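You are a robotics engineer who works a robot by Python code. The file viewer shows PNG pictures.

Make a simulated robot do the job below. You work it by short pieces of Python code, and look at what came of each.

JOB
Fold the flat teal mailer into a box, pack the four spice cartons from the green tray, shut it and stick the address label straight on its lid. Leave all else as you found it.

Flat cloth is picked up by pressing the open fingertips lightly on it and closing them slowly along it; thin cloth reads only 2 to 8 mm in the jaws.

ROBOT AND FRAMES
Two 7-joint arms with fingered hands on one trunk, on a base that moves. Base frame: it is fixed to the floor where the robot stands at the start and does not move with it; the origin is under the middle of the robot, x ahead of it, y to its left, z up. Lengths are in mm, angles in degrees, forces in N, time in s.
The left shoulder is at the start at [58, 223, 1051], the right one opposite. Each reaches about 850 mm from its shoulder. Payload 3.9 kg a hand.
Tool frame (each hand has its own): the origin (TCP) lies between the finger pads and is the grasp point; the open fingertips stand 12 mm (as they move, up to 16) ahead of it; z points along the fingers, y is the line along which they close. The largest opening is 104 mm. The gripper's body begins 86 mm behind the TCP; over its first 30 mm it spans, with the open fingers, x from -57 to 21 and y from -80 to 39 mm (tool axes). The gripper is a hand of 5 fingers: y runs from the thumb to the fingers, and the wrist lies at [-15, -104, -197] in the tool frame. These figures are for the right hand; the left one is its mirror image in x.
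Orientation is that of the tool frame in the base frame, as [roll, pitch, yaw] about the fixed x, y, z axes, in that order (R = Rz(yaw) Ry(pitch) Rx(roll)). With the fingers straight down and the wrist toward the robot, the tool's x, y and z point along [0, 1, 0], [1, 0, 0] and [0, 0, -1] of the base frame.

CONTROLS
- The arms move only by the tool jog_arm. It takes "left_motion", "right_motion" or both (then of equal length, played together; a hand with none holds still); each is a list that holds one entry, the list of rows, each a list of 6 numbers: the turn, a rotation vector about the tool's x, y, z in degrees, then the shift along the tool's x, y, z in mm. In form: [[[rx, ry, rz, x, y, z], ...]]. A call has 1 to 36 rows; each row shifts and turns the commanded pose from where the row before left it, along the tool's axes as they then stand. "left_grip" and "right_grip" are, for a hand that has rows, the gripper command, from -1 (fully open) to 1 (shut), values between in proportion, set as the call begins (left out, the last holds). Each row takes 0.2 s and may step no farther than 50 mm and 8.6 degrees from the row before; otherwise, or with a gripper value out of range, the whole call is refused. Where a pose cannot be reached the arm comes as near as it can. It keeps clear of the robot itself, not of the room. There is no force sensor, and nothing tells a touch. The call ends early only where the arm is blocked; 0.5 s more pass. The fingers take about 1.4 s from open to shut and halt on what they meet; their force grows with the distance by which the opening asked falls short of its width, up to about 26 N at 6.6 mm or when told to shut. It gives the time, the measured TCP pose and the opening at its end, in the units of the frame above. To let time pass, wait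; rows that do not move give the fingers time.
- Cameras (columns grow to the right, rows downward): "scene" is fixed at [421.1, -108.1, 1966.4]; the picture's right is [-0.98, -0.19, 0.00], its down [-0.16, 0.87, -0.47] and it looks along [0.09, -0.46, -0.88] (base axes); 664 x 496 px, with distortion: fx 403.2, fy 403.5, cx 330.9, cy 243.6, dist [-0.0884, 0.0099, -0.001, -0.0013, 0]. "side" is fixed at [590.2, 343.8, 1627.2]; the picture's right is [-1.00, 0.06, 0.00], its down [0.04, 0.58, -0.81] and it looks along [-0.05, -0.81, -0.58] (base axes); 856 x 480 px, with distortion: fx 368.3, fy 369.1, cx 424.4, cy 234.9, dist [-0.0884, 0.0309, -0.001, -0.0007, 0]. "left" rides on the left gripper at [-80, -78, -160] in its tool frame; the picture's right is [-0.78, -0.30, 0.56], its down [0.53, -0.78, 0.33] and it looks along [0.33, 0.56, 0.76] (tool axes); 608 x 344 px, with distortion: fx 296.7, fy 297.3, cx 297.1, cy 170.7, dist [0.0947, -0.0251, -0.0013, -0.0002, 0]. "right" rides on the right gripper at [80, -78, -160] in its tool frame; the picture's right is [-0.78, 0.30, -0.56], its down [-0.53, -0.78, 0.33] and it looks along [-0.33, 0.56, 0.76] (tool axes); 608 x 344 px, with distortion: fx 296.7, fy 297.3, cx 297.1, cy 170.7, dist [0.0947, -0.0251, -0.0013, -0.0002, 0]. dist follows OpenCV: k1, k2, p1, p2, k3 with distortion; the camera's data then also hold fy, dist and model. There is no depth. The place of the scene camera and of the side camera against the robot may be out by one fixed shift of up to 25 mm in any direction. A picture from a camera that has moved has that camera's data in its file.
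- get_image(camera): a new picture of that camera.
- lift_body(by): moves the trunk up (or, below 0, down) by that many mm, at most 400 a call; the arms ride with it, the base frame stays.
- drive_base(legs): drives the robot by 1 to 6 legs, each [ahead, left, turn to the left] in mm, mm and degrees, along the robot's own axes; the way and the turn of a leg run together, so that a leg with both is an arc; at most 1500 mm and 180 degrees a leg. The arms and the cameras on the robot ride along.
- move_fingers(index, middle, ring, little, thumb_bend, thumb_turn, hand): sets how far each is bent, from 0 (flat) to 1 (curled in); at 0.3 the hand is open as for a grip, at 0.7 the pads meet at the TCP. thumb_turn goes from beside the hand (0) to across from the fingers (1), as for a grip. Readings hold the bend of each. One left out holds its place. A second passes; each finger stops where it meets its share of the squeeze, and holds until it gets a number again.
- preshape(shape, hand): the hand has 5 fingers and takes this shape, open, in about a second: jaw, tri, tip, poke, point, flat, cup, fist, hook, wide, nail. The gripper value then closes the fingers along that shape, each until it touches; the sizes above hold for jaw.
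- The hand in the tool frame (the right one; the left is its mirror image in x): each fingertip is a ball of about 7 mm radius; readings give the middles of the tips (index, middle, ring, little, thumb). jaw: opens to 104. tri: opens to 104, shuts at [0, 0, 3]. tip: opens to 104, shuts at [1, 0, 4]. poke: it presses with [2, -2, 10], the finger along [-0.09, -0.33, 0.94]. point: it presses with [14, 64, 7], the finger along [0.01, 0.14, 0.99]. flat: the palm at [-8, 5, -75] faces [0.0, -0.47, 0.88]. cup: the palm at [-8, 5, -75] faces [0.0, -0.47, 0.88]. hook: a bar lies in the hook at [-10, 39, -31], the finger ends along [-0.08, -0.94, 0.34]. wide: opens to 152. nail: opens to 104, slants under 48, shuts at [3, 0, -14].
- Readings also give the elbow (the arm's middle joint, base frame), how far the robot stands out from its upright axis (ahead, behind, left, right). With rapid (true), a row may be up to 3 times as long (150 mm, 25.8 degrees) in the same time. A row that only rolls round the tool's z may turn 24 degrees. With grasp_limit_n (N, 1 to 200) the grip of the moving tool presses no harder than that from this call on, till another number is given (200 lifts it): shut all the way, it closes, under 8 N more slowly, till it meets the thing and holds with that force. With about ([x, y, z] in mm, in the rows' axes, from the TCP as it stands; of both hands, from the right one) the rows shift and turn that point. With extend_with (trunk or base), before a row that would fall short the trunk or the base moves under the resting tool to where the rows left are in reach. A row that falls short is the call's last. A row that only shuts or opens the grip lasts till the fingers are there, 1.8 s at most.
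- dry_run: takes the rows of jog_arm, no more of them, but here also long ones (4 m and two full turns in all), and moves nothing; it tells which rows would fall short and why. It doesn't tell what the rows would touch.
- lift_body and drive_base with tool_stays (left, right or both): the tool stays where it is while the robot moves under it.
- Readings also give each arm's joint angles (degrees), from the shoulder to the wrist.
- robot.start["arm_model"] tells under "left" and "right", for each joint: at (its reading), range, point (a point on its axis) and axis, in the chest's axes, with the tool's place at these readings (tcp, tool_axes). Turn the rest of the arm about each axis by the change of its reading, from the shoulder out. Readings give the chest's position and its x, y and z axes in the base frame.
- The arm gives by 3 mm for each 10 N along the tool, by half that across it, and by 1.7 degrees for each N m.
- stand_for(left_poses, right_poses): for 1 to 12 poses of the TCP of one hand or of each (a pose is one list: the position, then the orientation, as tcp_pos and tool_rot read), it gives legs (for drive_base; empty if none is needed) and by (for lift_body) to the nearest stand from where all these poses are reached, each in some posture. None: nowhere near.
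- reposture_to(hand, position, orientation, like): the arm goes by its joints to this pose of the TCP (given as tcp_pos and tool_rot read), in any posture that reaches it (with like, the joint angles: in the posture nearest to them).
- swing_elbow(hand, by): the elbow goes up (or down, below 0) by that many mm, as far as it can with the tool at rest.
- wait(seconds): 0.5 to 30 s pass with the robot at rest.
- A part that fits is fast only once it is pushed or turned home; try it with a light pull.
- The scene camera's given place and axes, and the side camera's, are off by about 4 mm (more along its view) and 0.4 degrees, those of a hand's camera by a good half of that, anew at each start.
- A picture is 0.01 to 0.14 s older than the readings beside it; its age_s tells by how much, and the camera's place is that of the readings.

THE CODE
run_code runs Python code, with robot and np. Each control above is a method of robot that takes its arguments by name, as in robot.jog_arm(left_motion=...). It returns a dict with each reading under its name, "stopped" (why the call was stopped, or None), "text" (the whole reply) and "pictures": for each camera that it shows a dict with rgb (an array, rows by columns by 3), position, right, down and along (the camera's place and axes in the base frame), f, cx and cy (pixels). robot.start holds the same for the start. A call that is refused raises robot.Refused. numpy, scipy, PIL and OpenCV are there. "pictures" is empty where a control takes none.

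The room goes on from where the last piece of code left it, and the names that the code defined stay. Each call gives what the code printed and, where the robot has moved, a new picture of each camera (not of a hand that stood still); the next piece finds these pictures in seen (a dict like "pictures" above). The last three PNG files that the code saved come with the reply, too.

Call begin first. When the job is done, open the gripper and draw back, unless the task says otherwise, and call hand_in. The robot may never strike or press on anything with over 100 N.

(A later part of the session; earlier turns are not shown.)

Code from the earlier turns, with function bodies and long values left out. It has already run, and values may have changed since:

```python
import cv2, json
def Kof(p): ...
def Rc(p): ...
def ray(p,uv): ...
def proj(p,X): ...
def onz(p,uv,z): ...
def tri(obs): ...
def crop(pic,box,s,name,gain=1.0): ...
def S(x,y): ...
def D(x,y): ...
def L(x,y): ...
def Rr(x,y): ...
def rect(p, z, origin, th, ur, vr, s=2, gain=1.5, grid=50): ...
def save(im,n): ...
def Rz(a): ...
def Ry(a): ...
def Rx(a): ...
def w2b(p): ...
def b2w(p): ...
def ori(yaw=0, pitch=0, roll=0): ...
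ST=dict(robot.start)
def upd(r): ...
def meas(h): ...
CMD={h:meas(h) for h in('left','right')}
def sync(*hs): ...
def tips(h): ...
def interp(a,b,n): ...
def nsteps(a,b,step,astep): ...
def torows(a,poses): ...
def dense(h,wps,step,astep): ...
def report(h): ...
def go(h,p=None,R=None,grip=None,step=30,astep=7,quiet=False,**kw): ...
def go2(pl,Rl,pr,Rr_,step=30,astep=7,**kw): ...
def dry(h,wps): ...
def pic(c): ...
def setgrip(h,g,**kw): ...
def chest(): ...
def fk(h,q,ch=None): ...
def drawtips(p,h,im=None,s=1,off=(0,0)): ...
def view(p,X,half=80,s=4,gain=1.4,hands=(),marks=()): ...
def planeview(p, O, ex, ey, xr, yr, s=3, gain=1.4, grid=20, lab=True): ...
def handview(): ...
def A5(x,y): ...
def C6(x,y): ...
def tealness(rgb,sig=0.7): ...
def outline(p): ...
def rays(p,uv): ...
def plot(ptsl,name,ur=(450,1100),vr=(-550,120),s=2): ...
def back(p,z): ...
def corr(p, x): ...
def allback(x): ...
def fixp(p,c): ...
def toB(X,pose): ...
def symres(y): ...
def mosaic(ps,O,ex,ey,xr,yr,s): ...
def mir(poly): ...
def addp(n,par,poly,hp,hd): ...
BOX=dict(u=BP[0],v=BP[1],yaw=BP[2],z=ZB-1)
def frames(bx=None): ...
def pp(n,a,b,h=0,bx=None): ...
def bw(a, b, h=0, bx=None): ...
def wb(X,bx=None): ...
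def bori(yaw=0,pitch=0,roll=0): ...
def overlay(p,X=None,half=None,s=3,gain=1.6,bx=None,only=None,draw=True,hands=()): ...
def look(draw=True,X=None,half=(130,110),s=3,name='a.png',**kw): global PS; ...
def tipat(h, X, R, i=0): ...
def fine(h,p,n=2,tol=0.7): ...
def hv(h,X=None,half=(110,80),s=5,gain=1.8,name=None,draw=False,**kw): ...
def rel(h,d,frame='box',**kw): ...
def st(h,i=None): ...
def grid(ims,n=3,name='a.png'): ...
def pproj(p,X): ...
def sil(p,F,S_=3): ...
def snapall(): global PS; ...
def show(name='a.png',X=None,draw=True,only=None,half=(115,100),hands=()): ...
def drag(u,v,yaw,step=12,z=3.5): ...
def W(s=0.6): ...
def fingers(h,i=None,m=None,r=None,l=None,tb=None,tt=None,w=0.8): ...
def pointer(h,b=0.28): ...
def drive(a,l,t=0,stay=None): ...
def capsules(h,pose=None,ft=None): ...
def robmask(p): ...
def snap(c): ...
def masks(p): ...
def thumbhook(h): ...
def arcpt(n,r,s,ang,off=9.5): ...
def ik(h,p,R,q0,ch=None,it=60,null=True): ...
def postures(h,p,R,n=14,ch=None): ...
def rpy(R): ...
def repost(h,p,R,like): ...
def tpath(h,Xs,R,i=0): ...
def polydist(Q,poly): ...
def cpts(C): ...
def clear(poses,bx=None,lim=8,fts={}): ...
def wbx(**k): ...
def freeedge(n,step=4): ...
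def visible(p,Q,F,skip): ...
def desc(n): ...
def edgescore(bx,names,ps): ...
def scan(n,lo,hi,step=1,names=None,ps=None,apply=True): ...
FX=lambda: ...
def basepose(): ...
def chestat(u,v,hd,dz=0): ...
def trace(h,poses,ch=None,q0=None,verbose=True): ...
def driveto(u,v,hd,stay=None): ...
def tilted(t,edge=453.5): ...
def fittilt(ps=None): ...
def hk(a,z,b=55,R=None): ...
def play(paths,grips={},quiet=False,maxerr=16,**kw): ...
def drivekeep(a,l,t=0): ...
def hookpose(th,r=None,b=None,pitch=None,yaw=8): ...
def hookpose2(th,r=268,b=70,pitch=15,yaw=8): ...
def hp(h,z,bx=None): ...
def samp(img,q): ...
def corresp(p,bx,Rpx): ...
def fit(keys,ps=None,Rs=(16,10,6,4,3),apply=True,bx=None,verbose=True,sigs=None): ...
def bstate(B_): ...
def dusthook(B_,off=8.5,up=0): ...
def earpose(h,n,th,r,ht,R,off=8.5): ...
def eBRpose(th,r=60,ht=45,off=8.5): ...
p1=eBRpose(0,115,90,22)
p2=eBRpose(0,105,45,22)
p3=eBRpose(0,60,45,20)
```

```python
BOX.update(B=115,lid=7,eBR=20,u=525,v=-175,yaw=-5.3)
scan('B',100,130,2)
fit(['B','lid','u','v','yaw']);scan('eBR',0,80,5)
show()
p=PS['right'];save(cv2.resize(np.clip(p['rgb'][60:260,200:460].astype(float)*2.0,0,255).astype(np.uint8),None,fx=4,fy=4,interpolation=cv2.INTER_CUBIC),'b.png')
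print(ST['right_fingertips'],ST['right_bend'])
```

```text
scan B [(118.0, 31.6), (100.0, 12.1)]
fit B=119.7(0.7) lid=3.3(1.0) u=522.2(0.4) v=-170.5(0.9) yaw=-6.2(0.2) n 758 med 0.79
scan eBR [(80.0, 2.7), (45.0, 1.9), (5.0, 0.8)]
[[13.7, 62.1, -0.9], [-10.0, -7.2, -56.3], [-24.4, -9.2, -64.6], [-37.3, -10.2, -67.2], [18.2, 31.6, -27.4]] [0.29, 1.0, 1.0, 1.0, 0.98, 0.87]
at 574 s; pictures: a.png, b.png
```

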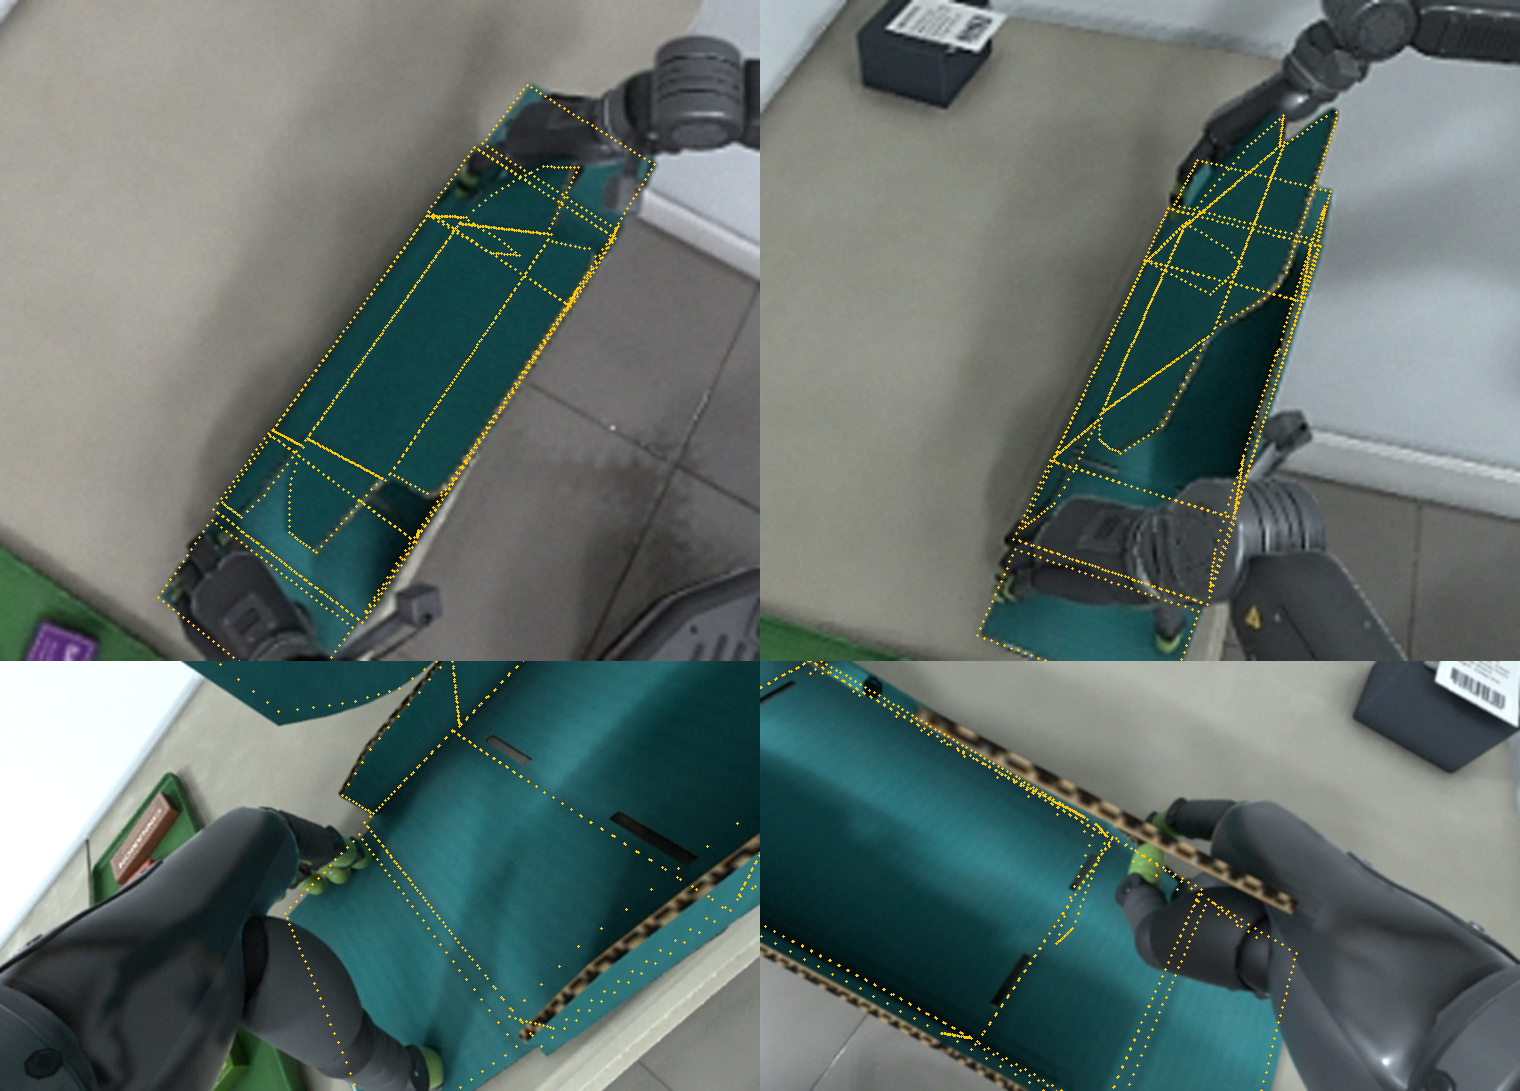

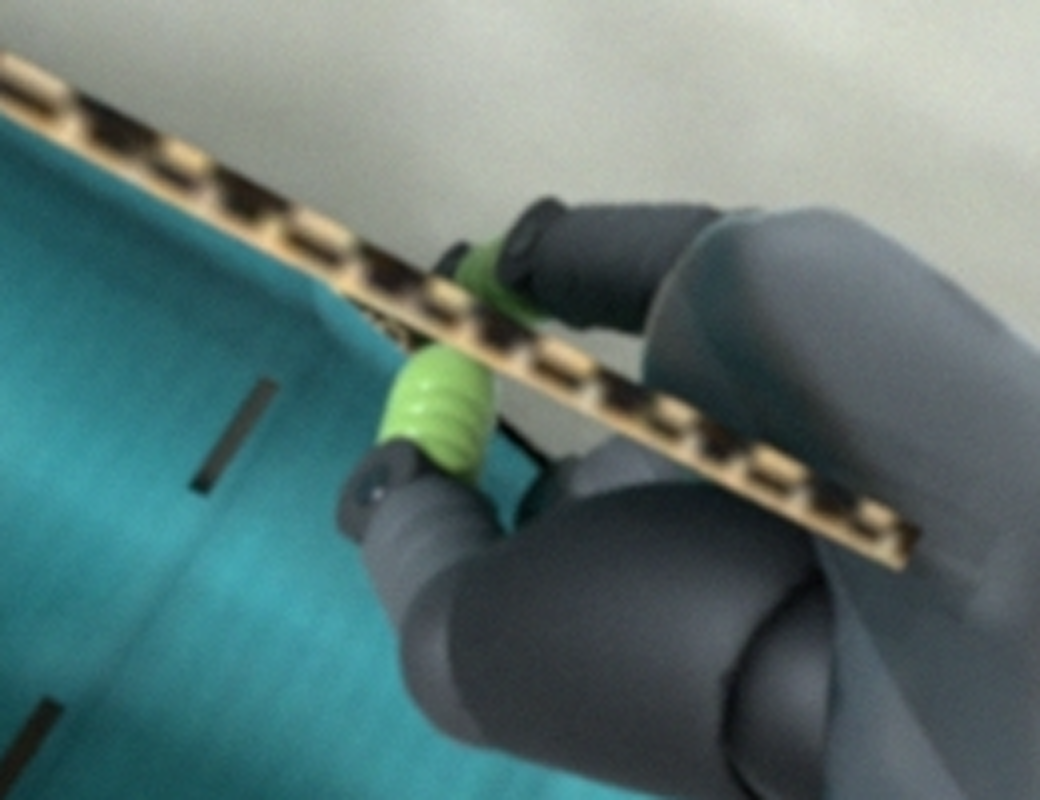

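```python
BOX.update(eBR=10)
print(wb(tips('right')[0]).round(0),wb(tips('right')[4]).round(0))
print(clear({'right':None},BOX,8))
bs=dict(BOX);BOX.update(B=90,eBR=0,lid=7)
pa=eBRpose(0,55,45,12);pb=eBRpose(0,115,50,12)
print(wb(pa[0]),wb(CMD['right'][0]))
BOX.update(bs)
go('right',*pa,step=6,quiet=True)
snapall();BOX.update(B=90,eBR=0,lid=7);fit(['B','lid','eBR','u','v','yaw']);show()
```

```text
[  55. -139.   46.] [  28. -147.   76.]
r.f0-eBR:0 r.th-eBR:5 r.wrist-dR:7 r.palm-dR:2 r.th-dR:-14
[  27.5 -190.4   50.5] [  -4.2 -159.8   46.5]
fit B=103.5(0.9) lid=-6.3(1.2) eBR=1.7(3.7) u=521.8(0.6) v=-171.4(0.9) yaw=-6.1(0.2) n 669 med 1.1
at 578 s; pictures: scene, right, side, a.png
```

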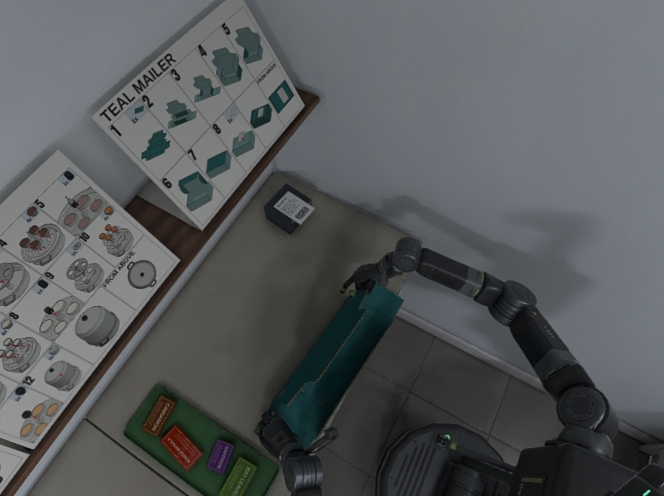

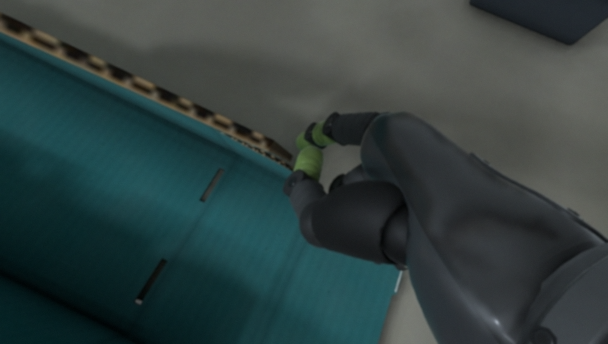

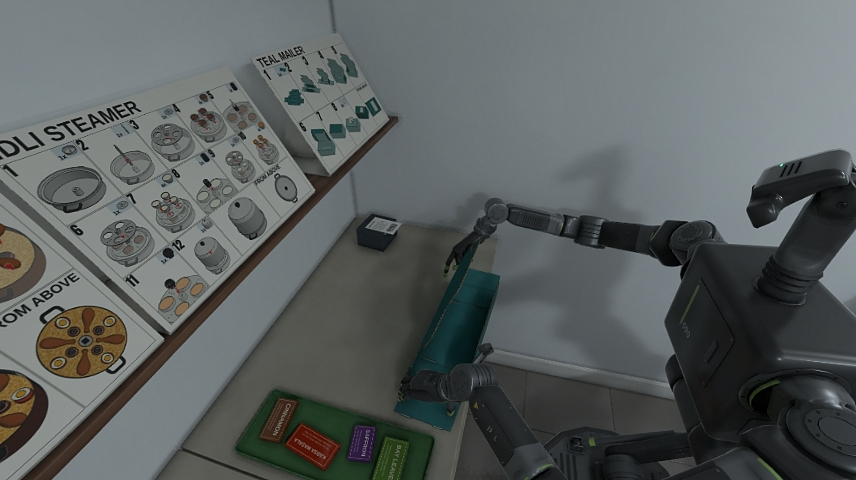

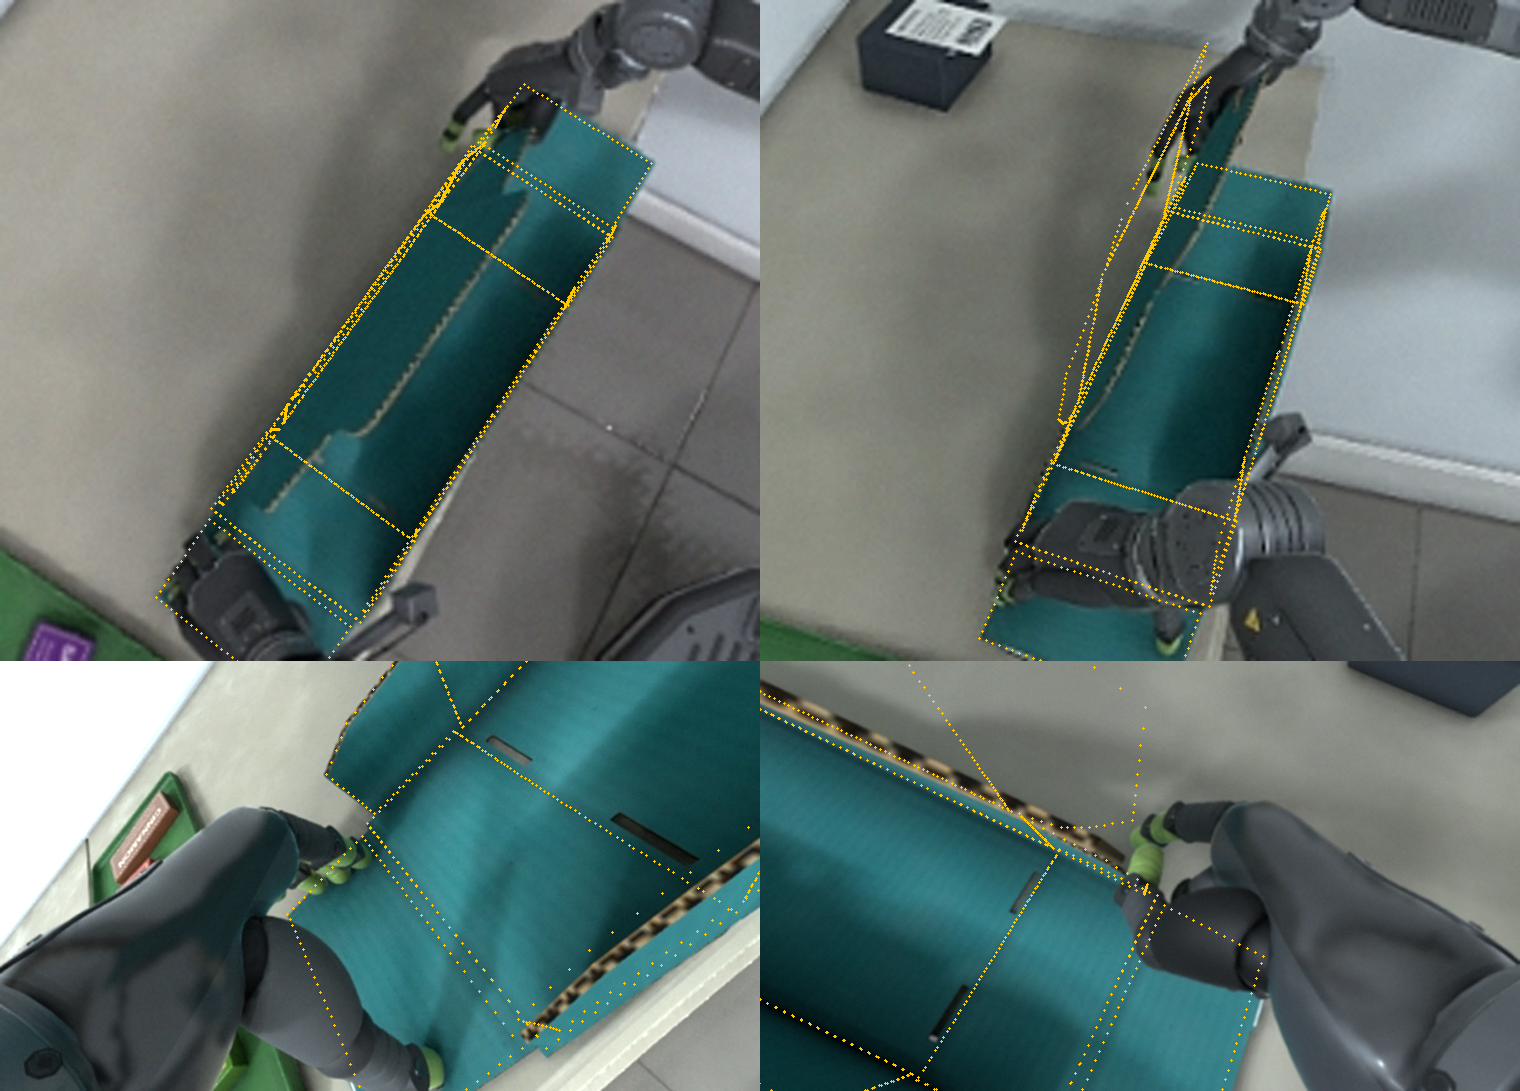

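```python
rel('right',[0,-60,0],step=8)
W(0.5)
snapall();BOX.update(B=92,eBR=0,lid=7);scan('B',80,112,2);fit(['B','lid','eBR','u','v','yaw','dR']);show()
```

```text
scan B [(104.0, 41.7)]
fit B=101.4(0.6) lid=9.8(0.7) eBR=4.2(1.5) u=520.6(0.5) v=-171.9(1.1) yaw=-5.9(0.2) dR=4.7(1.0) n 1085 med 0.93
at 583 s; pictures: scene, right, side, a.png
```

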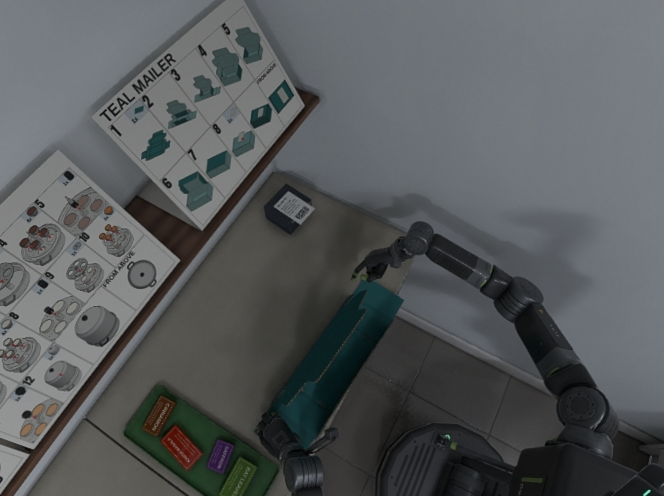

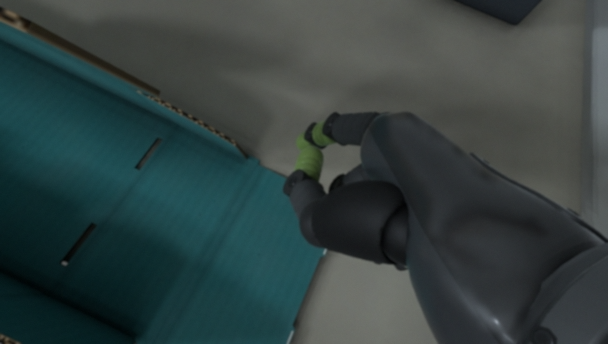

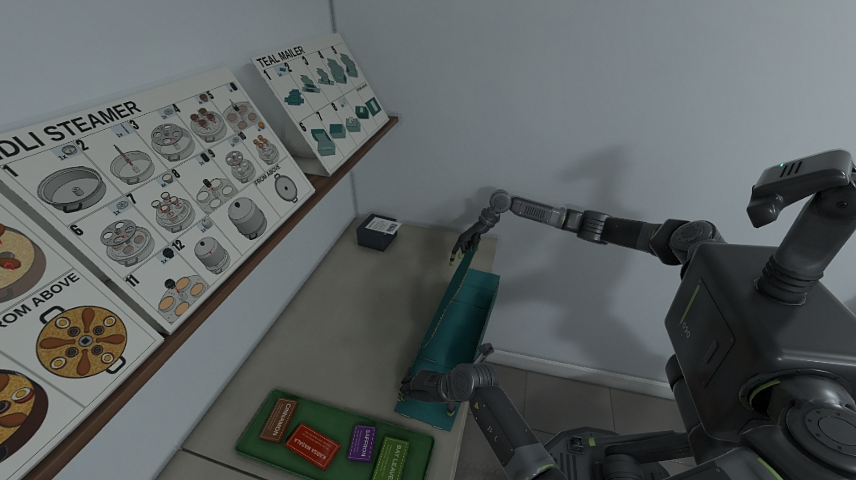

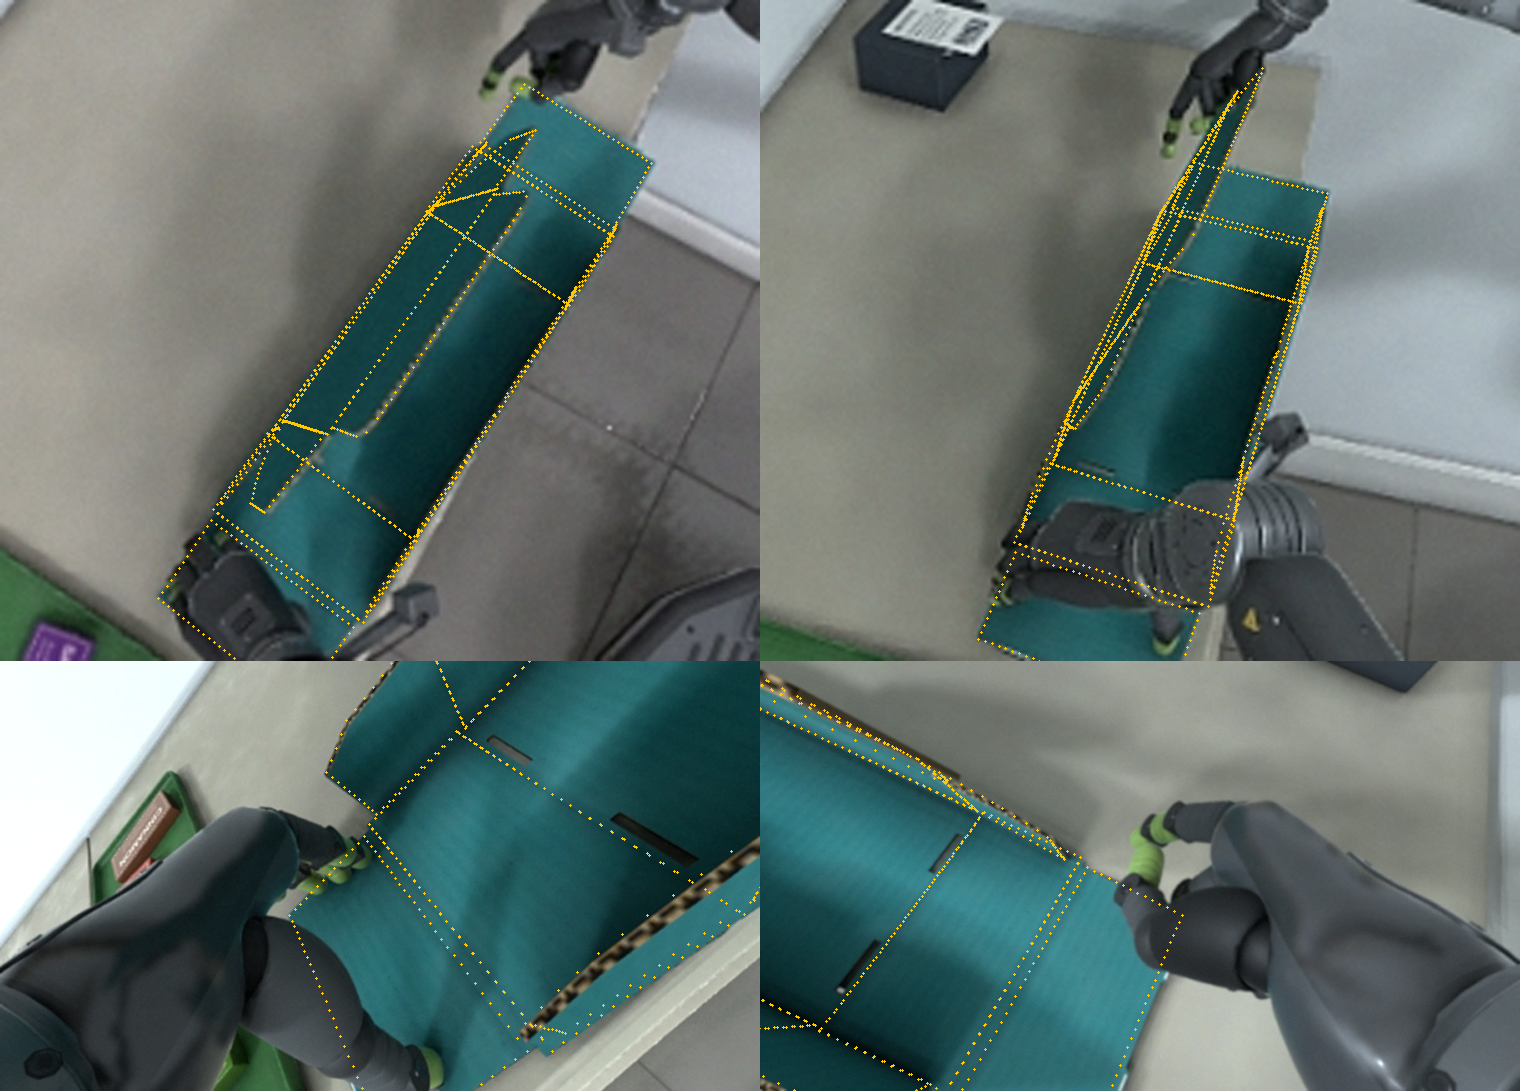

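```python
BOX.update(eBR=3)
def lidpush(B,off=8.5,r=283,b=-70):
    l=9.8-0.62*max(0,101.4-B)
    R=bori(10,52-0.25*(101-B),0)
    X=pp('lid',r,b,off,wbx(B=B,lid=l))
    return (tipat('right',X,R,0),R),wbx(B=B,lid=l)
R1=bori(5,20,10)
w1=(tipat('right',bw(10,-250,150),R1,0),R1)
p0,_=lidpush(101.4,35,283,-230);p1,_=lidpush(101.4,35)
P_=[w1,p0,p1]+[lidpush(B)[0] for B in (100,80,60,50)]
trace('right',P_)
for p in dense('right',[w1,p0,p1],30,7): print(wb(p[0]).round(0),clear({'right':p,'left':None},BOX,15))
for B in (100,80,60,50): p,b=lidpush(B);print(B,clear({'right':p},b,10))
```

```text
right [ 14.  96. -28. 116.  37. -23.  71.] e 0 0 m 28 elb [  14. -579. 1155.]
right [ 33.  92. -66. 120. -59. -45. 140.] e 0 0 m 24 elb [  11. -580. 1128.]
right [ 27.  64. -53. 130. -37. -55.  94.] e 0 0 m 14 elb [  72. -538.  989.]
right [ 26.  59. -43. 126. -30. -50.  86.] e 0 0 m 18 elb [  77. -524.  968.]
right [ 41.  51. -44. 108.  -9. -42.  69.] e 0 0 m 36 elb [ 138. -494.  965.]
right [ 51.  41. -48.  83.   0. -32.  60.] e 0 0 m 61 elb [ 193. -450.  965.]
right [ 54.  36. -50.  70.   3. -25.  55.] e 0 0 m 59 elb [ 214. -423.  963.]
[  15. -252.   63.] l.f0-oL:7 l.f0-sL:1 l.f0-iL:-1 l.f2-iL:1 l.f1-iL:-3 l.th-iL:-6 l.f0-table:3 l.f2-table:6 l.f1-table:2 l.th-table:0 HANDS cam-cam:383
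[   2. -254.   76.] l.f0-oL:7 l.f0-sL:1 l.f0-iL:-1 l.f2-iL:1 l.f1-iL:-3 l.th-iL:-6 l.f0-table:3 l.f2-table:6 l.f1-table:2 l.th-table:0 HANDS cam-cam:376
[ -10. -257.   89.] l.f0-oL:7 l.f0-sL:1 l.f0-iL:-1 l.f2-iL:1 l.f1-iL:-3 l.th-iL:-6 l.f0-table:3 l.f2-table:6 l.f1-table:2 l.th-table:0 HANDS cam-cam:370
[ -23. -259.  101.] l.f0-oL:7 l.f0-sL:1 l.f0-iL:-1 l.f2-iL:1 l.f1-iL:-3 l.th-iL:-6 l.f0-table:3 l.f2-table:6 l.f1-table:2 l.th-table:0 HANDS cam-cam:366
[ -36. -262.  114.] l.f0-oL:7 l.f0-sL:1 l.f0-iL:-1 l.f2-iL:1 l.f1-iL:-3 l.th-iL:-6 l.f0-table:3 l.f2-table:6 l.f1-table:2 l.th-table:0 HANDS cam-cam:364
[ -48. -265.  127.] l.f0-oL:7 l.f0-sL:1 l.f0-iL:-1 l.f2-iL:1 l.f1-iL:-3 l.th-iL:-6 l.f0-table:3 l.f2-table:6 l.f1-table:2 l.th-table:0 HANDS cam-cam:363
[ -50. -262.  128.] l.f0-oL:7 l.f0-sL:1 l.f0-iL:-1 l.f2-iL:1 l.f1-iL:-3 l.th-iL:-6 l.f0-table:3 l.f2-table:6 l.f1-table:2 l.th-table:0 HANDS cam-cam:360
[ -51. -259.  129.] l.f0-oL:7 l.f0-sL:1 l.f0-iL:-1 l.f2-iL:1 l.f1-iL:-3 l.th-iL:-6 l.f0-table:3 l.f2-table:6 l.f1-table:2 l.th-table:0 HANDS cam-cam:357
[ -52. -256.  130.] l.f0-oL:7 l.f0-sL:1 l.f0-iL:-1 l.f2-iL:1 l.f1-iL:-3 l.th-iL:-6 l.f0-table:3 l.f2-table:6 l.f1-table:2 l.th-table:0 HANDS cam-cam:355
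[ -54. -253.  132.] l.f0-oL:7 l.f0-sL:1 l.f0-iL:-1 l.f2-iL:1 l.f1-iL:-3 l.th-iL:-6 l.f0-table:3 l.f2-table:6 l.f1-table:2 l.th-table:0 HANDS cam-cam:354
[ -55. -250.  133.] l.f0-oL:7 l.f0-sL:1 l.f0-iL:-1 l.f2-iL:1 l.f1-iL:-3 l.th-iL:-6 l.f0-table:3 l.f2-table:6 l.f1-table:2 l.th-table:0 HANDS cam-cam:354
[ -55. -223.  133.] l.f0-oL:7 l.f0-sL:1 l.f0-iL:-1 l.f2-iL:1 l.f1-iL:-3 l.th-iL:-6 l.f0-table:3 l.f2-table:6 l.f1-table:2 l.th-table:0 HANDS cam-cam:329
[ -55. -197.  133.] l.f0-oL:7 l.f0-sL:1 l.f0-iL:-1 l.f2-iL:1 l.f1-iL:-3 l.th-iL:-6 l.f0-table:3 l.f2-table:6 l.f1-table:2 l.th-table:0 HANDS cam-cam:305
[ -55. -170.  133.] l.f0-oL:7 l.f0-sL:1 l.f0-iL:-1 l.f2-iL:1 l.f1-iL:-3 l.th-iL:-6 l.f0-table:3 l.f2-table:6 l.f1-table:2 l.th-table:0 HANDS cam-cam:280
[ -55. -143.  133.] l.f0-oL:7 l.f0-sL:1 l.f0-iL:-1 l.f2-iL:1 l.f1-iL:-3 l.th-iL:-6 l.f0-table:3 l.f2-table:6 l.f1-table:2 l.th-table:0 HANDS cam-cam:257
[ -55. -117.  133.] l.f0-oL:7 l.f0-sL:1 l.f0-iL:-1 l.f2-iL:1 l.f1-iL:-3 l.th-iL:-6 l.f0-table:3 l.f2-table:6 l.f1-table:2 l.th-table:0 HANDS cam-cam:234
[-55. -90. 133.] l.f0-oL:7 l.f0-sL:1 l.f0-iL:-1 l.f2-iL:1 l.f1-iL:-3 l.th-iL:-6 l.f0-table:3 l.f2-table:6 l.f1-table:2 l.th-table:0 HANDS cam-cam:211
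100 r.f0-lid:-1 r.f0-tuck:8
80 r.f0-lid:-1
60 r.f0-lid:0
50 r.f0-lid:-1
at 583 s; pictures: none, as the robot has not moved
```

```python
def tp_(h,X,R,i=0): return (tipat(h,X,R,i),R)
for yaw,pit,rol in [(-15,20,0),(-25,25,0),(-20,25,-15),(-30,35,-10)]:
    R=bori(yaw,pit,rol);print(yaw,pit,rol)
    P_=[tp_('right',bw(70,-235,110),bori(yaw/2,5,10)),tp_('right',bw(10,-225,165),R),tp_('right',bw(0,-140,165),R),tp_('right',pp('lid',250,-70,20),R)]
    trace('right',P_)
    print([clear({'right':p},BOX,15) for p in dense('right',P_,30,7)])
```

```text
-15 20 0
right [ 41.  67. -33. 102.  51. -62.  48.] e 0 0 m 42 elb [  97. -545. 1028.]
right [ 40.  73. -40. 127.  23. -77.  74.] e 0 0 m 17 elb [  76. -559. 1051.]
right [ 57.  60. -58. 130.  19. -93.  80.] e 0 0 m 14 elb [ 147. -523. 1030.]
right [  71.   49.  -76.  126.   18. -100.   89.] e 0 0 m 15 elb [ 212. -477. 1044.]
['', '', '', '', '', '', '', 'r.f0-dR:13', 'r.f0-dR:6', 'r.f0-dR:11', 'r.f0-lid:13 r.f0-dR:12', 'r.f0-lid:11 r.f0-tuck:14', 'r.f0-lid:10 r.f0-tuck:14']
-25 25 0
right [ 43.  66. -36. 104.  46. -65.  56.] e 0 0 m 40 elb [ 103. -543. 1027.]
right [ 44.  65. -46. 128.  10. -91.  81.] e 0 0 m 16 elb [ 107. -538. 1020.]
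right [  49.   48.  -52.  128.    2. -107.   79.] e 0 0 m 8 elb [ 168. -479.  974.]
right [  31.   14.  -30.  122.  -29. -104.   47.] e 0 0 m 11 elb [ 151. -316.  851.]
['', '', '', '', '', '', '', '', '', 'r.f0-dR:13', 'r.f0-dR:6', 'r.f0-dR:11', 'r.f0-lid:13 r.f0-dR:12', 'r.f0-lid:11', 'r.f0-lid:10']
-20 25 -15
right [ 42.  66. -35. 103.  48. -64.  52.] e 0 0 m 41 elb [ 100. -544. 1027.]
right [ 49.  64. -52. 127.  10. -95.  67.] e 0 0 m 17 elb [ 118. -537. 1029.]
right [  59.   50.  -63.  127.    6. -109.   69.] e 0 0 m 6 elb [ 185. -485. 1006.]
right [  59.   35.  -64.  121.   -1. -115.   66.] e 3 1 m 0 elb [ 226. -419.  975.]
['', '', '', '', '', '', '', '', '', '', 'r.f0-dR:10', 'r.f0-dR:6', 'r.f0-dR:11', 'r.f0-lid:13 r.f0-dR:12', 'r.f0-lid:11', 'r.f0-lid:10']
-30 35 -10
right [ 44.  65. -37. 105.  44. -67.  59.] e 0 0 m 39 elb [ 107. -541. 1026.]
right [ 30.  49. -35. 125. -16. -98.  62.] e 0 0 m 17 elb [ 109. -487.  934.]
right [ 18.   3. -15. 124. -48. -85.  27.] e 0 0 m 20 elb [  86. -262.  816.]
right [ 22.  -2. -24. 116. -57. -88.  33.] e 0 0 m 21 elb [ 102. -226.  823.]
['', '', '', '', '', '', '', '', '', '', '', 'r.f0-dR:10', 'r.f0-dR:6', 'r.f0-dR:11', 'r.f0-lid:13 r.f0-dR:12', 'r.f0-lid:11', 'r.f0-lid:10']
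at 583 s; pictures: none, as the robot has not moved
```

```python
def evalpos(u,v,hd,dz,sets):
    ch=chestat(u,v,hd,dz);s=''
    for name,(h,P_) in sets.items():
        q0=[45,45,-40,95,40,-60,30] if h=='right' else [60,30,-60,90,40,-55,40]
        o=trace(h,[P_[0]]*2+P_,ch,q0,False)[2:]
        s+=' %s:e%d m%d ev%d|'%(name,max(x[0] for x in o),min(x[1] for x in o),(min if h=='right' else max)(x[2][1] for x in o))
    print((u,v,hd,dz),s)
BOX2=wbx(B=85,lid=-3)
sets={'pinch':('right',[(bw(-10,-100,90),bori(40,10,0)),(bw(-10,-100,90),bori(85,25,0)),(bw(-10,-100,50),bori(85,10,0)),(bw(-10,-116,25),bori(85,0,0))]),
 'under':('right',[tp_('right',bw(-60,-230,-15),bori(0,70,0)),tp_('right',bw(-60,-150,90),bori(0,60,0)),tp_('right',bw(-40,-70,100),bori(0,50,0))]),
 'lid':('right',[tp_('right',bw(10,-225,165),bori(0,35,0)),tp_('right',bw(0,-70,190),bori(0,45,0)),tp_('right',bw(240,-70,140),bori(0,40,0))]),
 'ear':('right',[tp_('right',bw(90,-180,30),bori(0,-15,30)),tp_('right',bw(25,-85,35),bori(0,0,20)),tp_('right',bw(-90,-175,35),bori(0,10,0))]),
 'hold':('left',[(bw(0,55,0),bori(-10,0,0))])}
for u,v,hd,dz in [(-50,-32,2,0),(-100,-32,2,0),(-100,20,0,0),(-100,20,-10,0),(-60,20,-10,0),(-60,60,-15,0),(-100,-30,10,0),(-60,20,0,60),(-100,20,0,60),(-20,40,-10,80)]:
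    evalpos(u,v,hd,dz,sets)
```

```text
(-50, -32, 2, 0)  pinch:e0 m34 ev-518| under:e0 m20 ev-326| lid:e0 m12 ev-564| ear:e0 m9 ev-572| hold:e0 m23 ev184|
(-100, -32, 2, 0)  pinch:e0 m30 ev-491| under:e0 m27 ev-325| lid:e0 m22 ev-546| ear:e0 m17 ev-560| hold:e0 m16 ev148|
(-100, 20, 0, 0)  pinch:e0 m23 ev-447| under:e0 m29 ev-291| lid:e0 m24 ev-504| ear:e0 m23 ev-517| hold:e0 m9 ev146|
(-100, 20, -10, 0)  pinch:e17 m0 ev-419| under:e0 m33 ev-302| lid:e0 m18 ev-475| ear:e998 m0 ev-337| hold:e0 m26 ev180|
(-60, 20, -10, 0)  pinch:e0 m23 ev-446| under:e0 m29 ev-299| lid:e0 m23 ev-489| ear:e0 m22 ev-509| hold:e0 m29 ev202|
(-60, 60, -15, 0)  pinch:e15 m0 ev-398| under:e0 m34 ev-284| lid:e0 m29 ev-444| ear:e988 m0 ev-316| hold:e0 m29 ev208|
(-100, -30, 10, 0)  pinch:e0 m31 ev-506| under:e0 m22 ev-315| lid:e0 m16 ev-564| ear:e0 m13 ev-562| hold:e0 m1 ev107|
(-60, 20, 0, 60)  pinch:e0 m25 ev-449| under:e0 m27 ev-288| lid:e0 m26 ev-493| ear:e0 m26 ev-505| hold:e0 m8 ev145|
(-100, 20, 0, 60)  pinch:e14 m0 ev-421| under:e0 m28 ev-290| lid:e0 m19 ev-479| ear:e1082 m0 ev-337| hold:e16 m2 ev110|
(-20, 40, -10, 80)  pinch:e0 m12 ev-415| under:e0 m21 ev-285| lid:e0 m30 ev-451| ear:e1075 m0 ev-335| hold:e0 m22 ev190|
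at 583 s; pictures: none, as the robot has not moved
```

```python
rel('left',[0,0,25],step=8)
rel('right',[0,0,50])
driveto(-60,20,-10,'both')
report('left');report('right')
snapall();fit(['u','v','yaw','B','lid']);show()
```

```text
drive None [-62.1  14.4 -10. ]
left tcp [540.9  57.4 805.4] err [0. 0. 0.] aerr [0. 0. 0.] w 103.9 elb [ 293.  366. 1037.] q [ 74  37 -82  91  44 -61  54]
right tcp [ 524.7 -421.9  887.5] err [0. 0. 0.] aerr [0. 0. 0.] w 0.0 elb [ 178. -409. 1052.] q [ 75  31 -34  34  71 -80  -8]
fit u=520.4(0.4) v=-171.8(1.0) yaw=-5.8(0.1) B=101.1(0.4) lid=10.1(0.6) n 1181 med 0.84
at 591 s; pictures: scene, right, left, side, a.png
```

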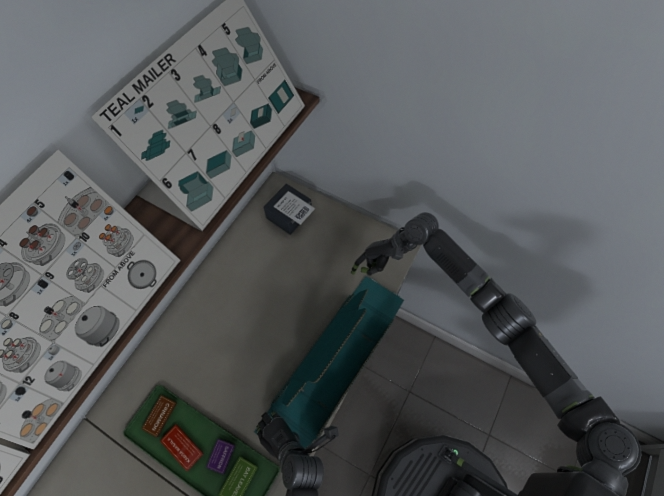

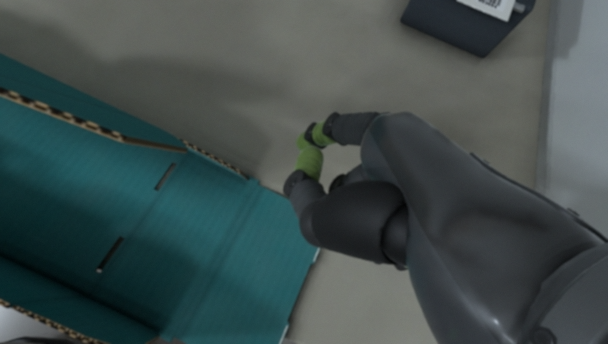

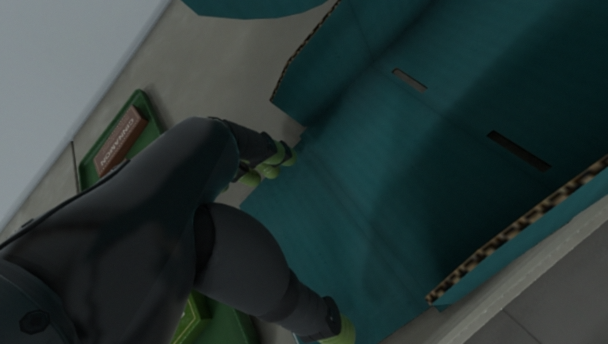

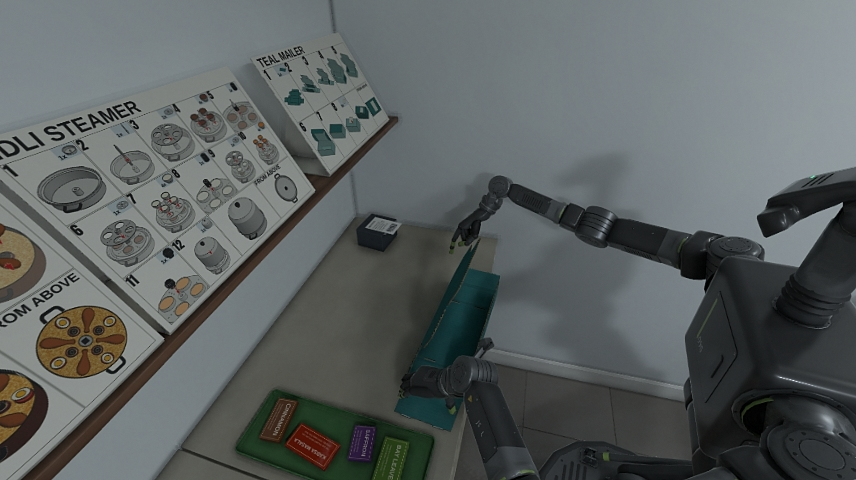

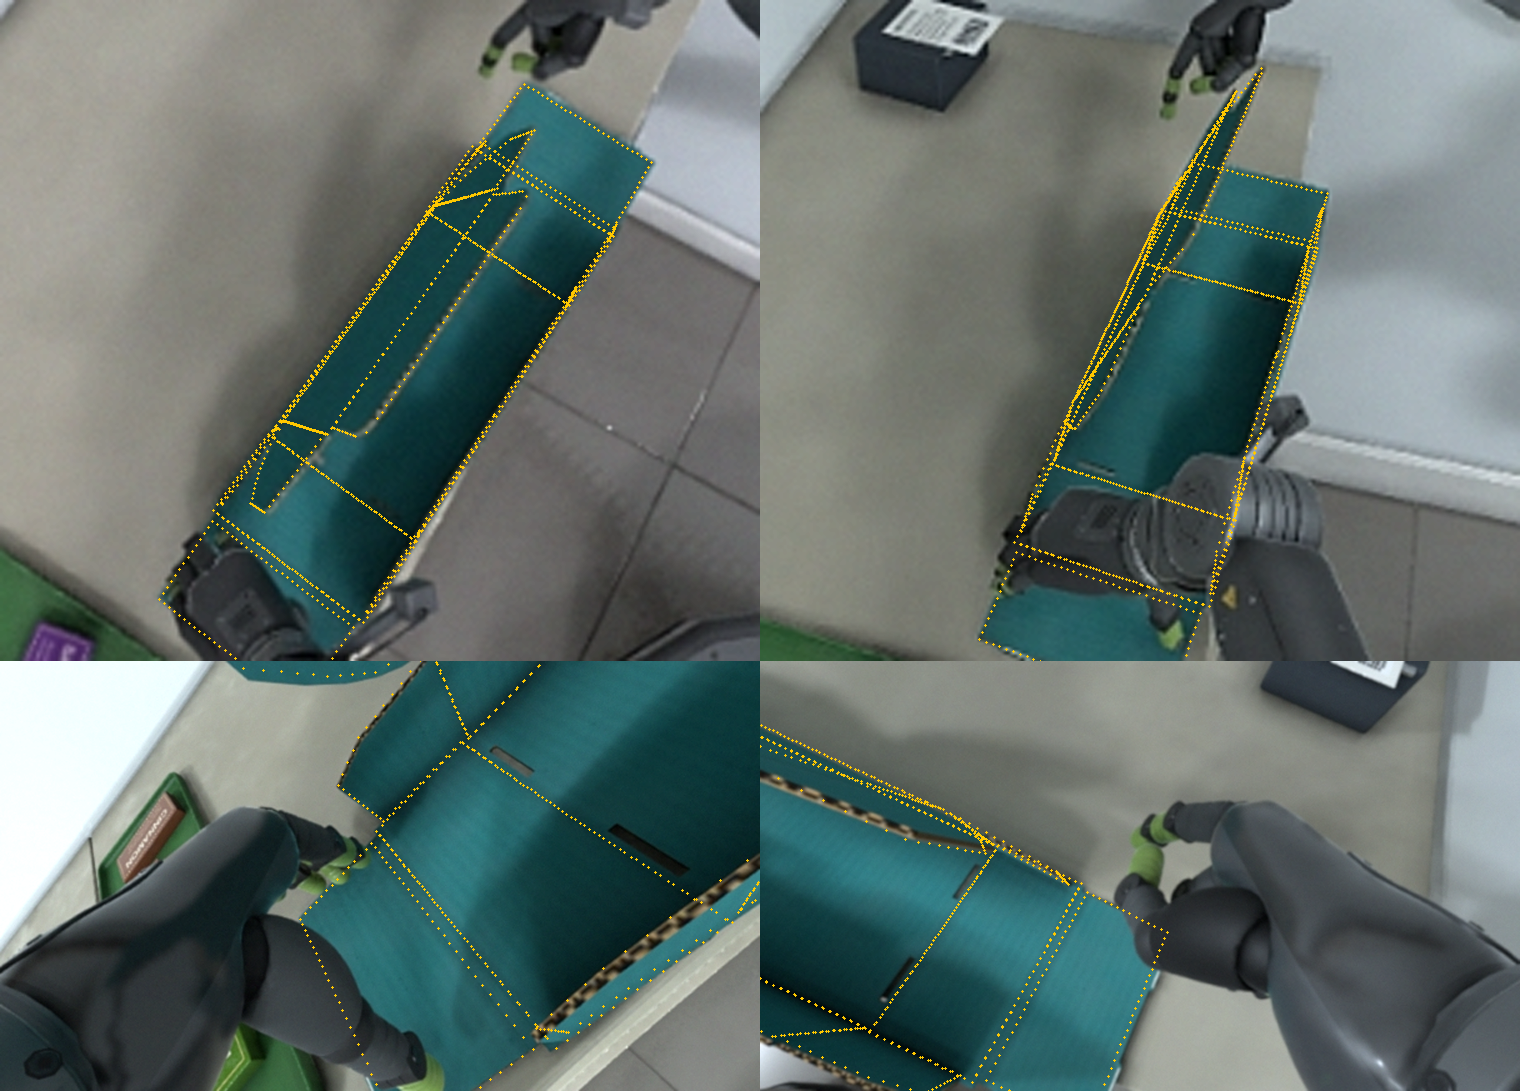

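```python
RL=bori(-13,0)
go('left',bw(0,238,18),RL,quiet=True);go('left',bw(0,238,-2),RL,step=5)
def lidpush(B,off=8.5,r=280,b=-70):
    l=10-0.62*max(0,101.2-B)
    R=bori(0,48-0.2*(101-B),0)
    X=pp('lid',r,b,off,wbx(B=B,lid=l))
    return (tipat('right',X,R,0),R),wbx(B=B,lid=l)
P_=[tp_('right',bw(10,-240,150),bori(0,25,5)),lidpush(101.2,32,280,-215)[0],lidpush(101.2,30)[0]]
trace('right',P_+[lidpush(B)[0] for B in (80,55)])
print([clear({'right':p},BOX,12) for p in dense('right',P_,30,7)])
play({'right':dense('right',P_,25,6)})
snapall();show(hands=('right',))
```

```text
left tcp [545.2  65.  791.7] err [0.8 0.1 8.3] aerr [-0.3 -1.4 -0. ] w 102.2 elb [ 289.  369. 1028.] q [ 72  37 -82  89  42 -58  54]
right [ 31.  59. -24. 106.  40. -45.  33.] e 0 0 m 38 elb [ -21. -493.  982.]
right [ 11.  47. -10. 114.   2. -28.  46.] e 0 0 m 30 elb [ -67. -447.  910.]
right [ 18.  27. -24. 120. -15. -46.  43.] e 0 0 m 24 elb [  -9. -360.  848.]
right [ 41.  24. -31.  96.  -4. -45.  41.] e 0 0 m 47 elb [ 103. -361.  899.]
right [ 57.  16. -41.  60.  -1. -30.  43.] e 0 0 m 39 elb [ 178. -326.  952.]
['', '', '', '', '', '', '', '', '', '', '', '', '', '', '', '']
right tcp [ 453.5 -249.3  921.3] err [-3.3 -0.1  1.1] aerr [-0.1  0.2  0.2] w 0.0 elb [ -14. -336.  836.] q [ 15  23 -20 121 -13 -45  35]
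at 598 s; pictures: scene, right, left, side, a.png
```

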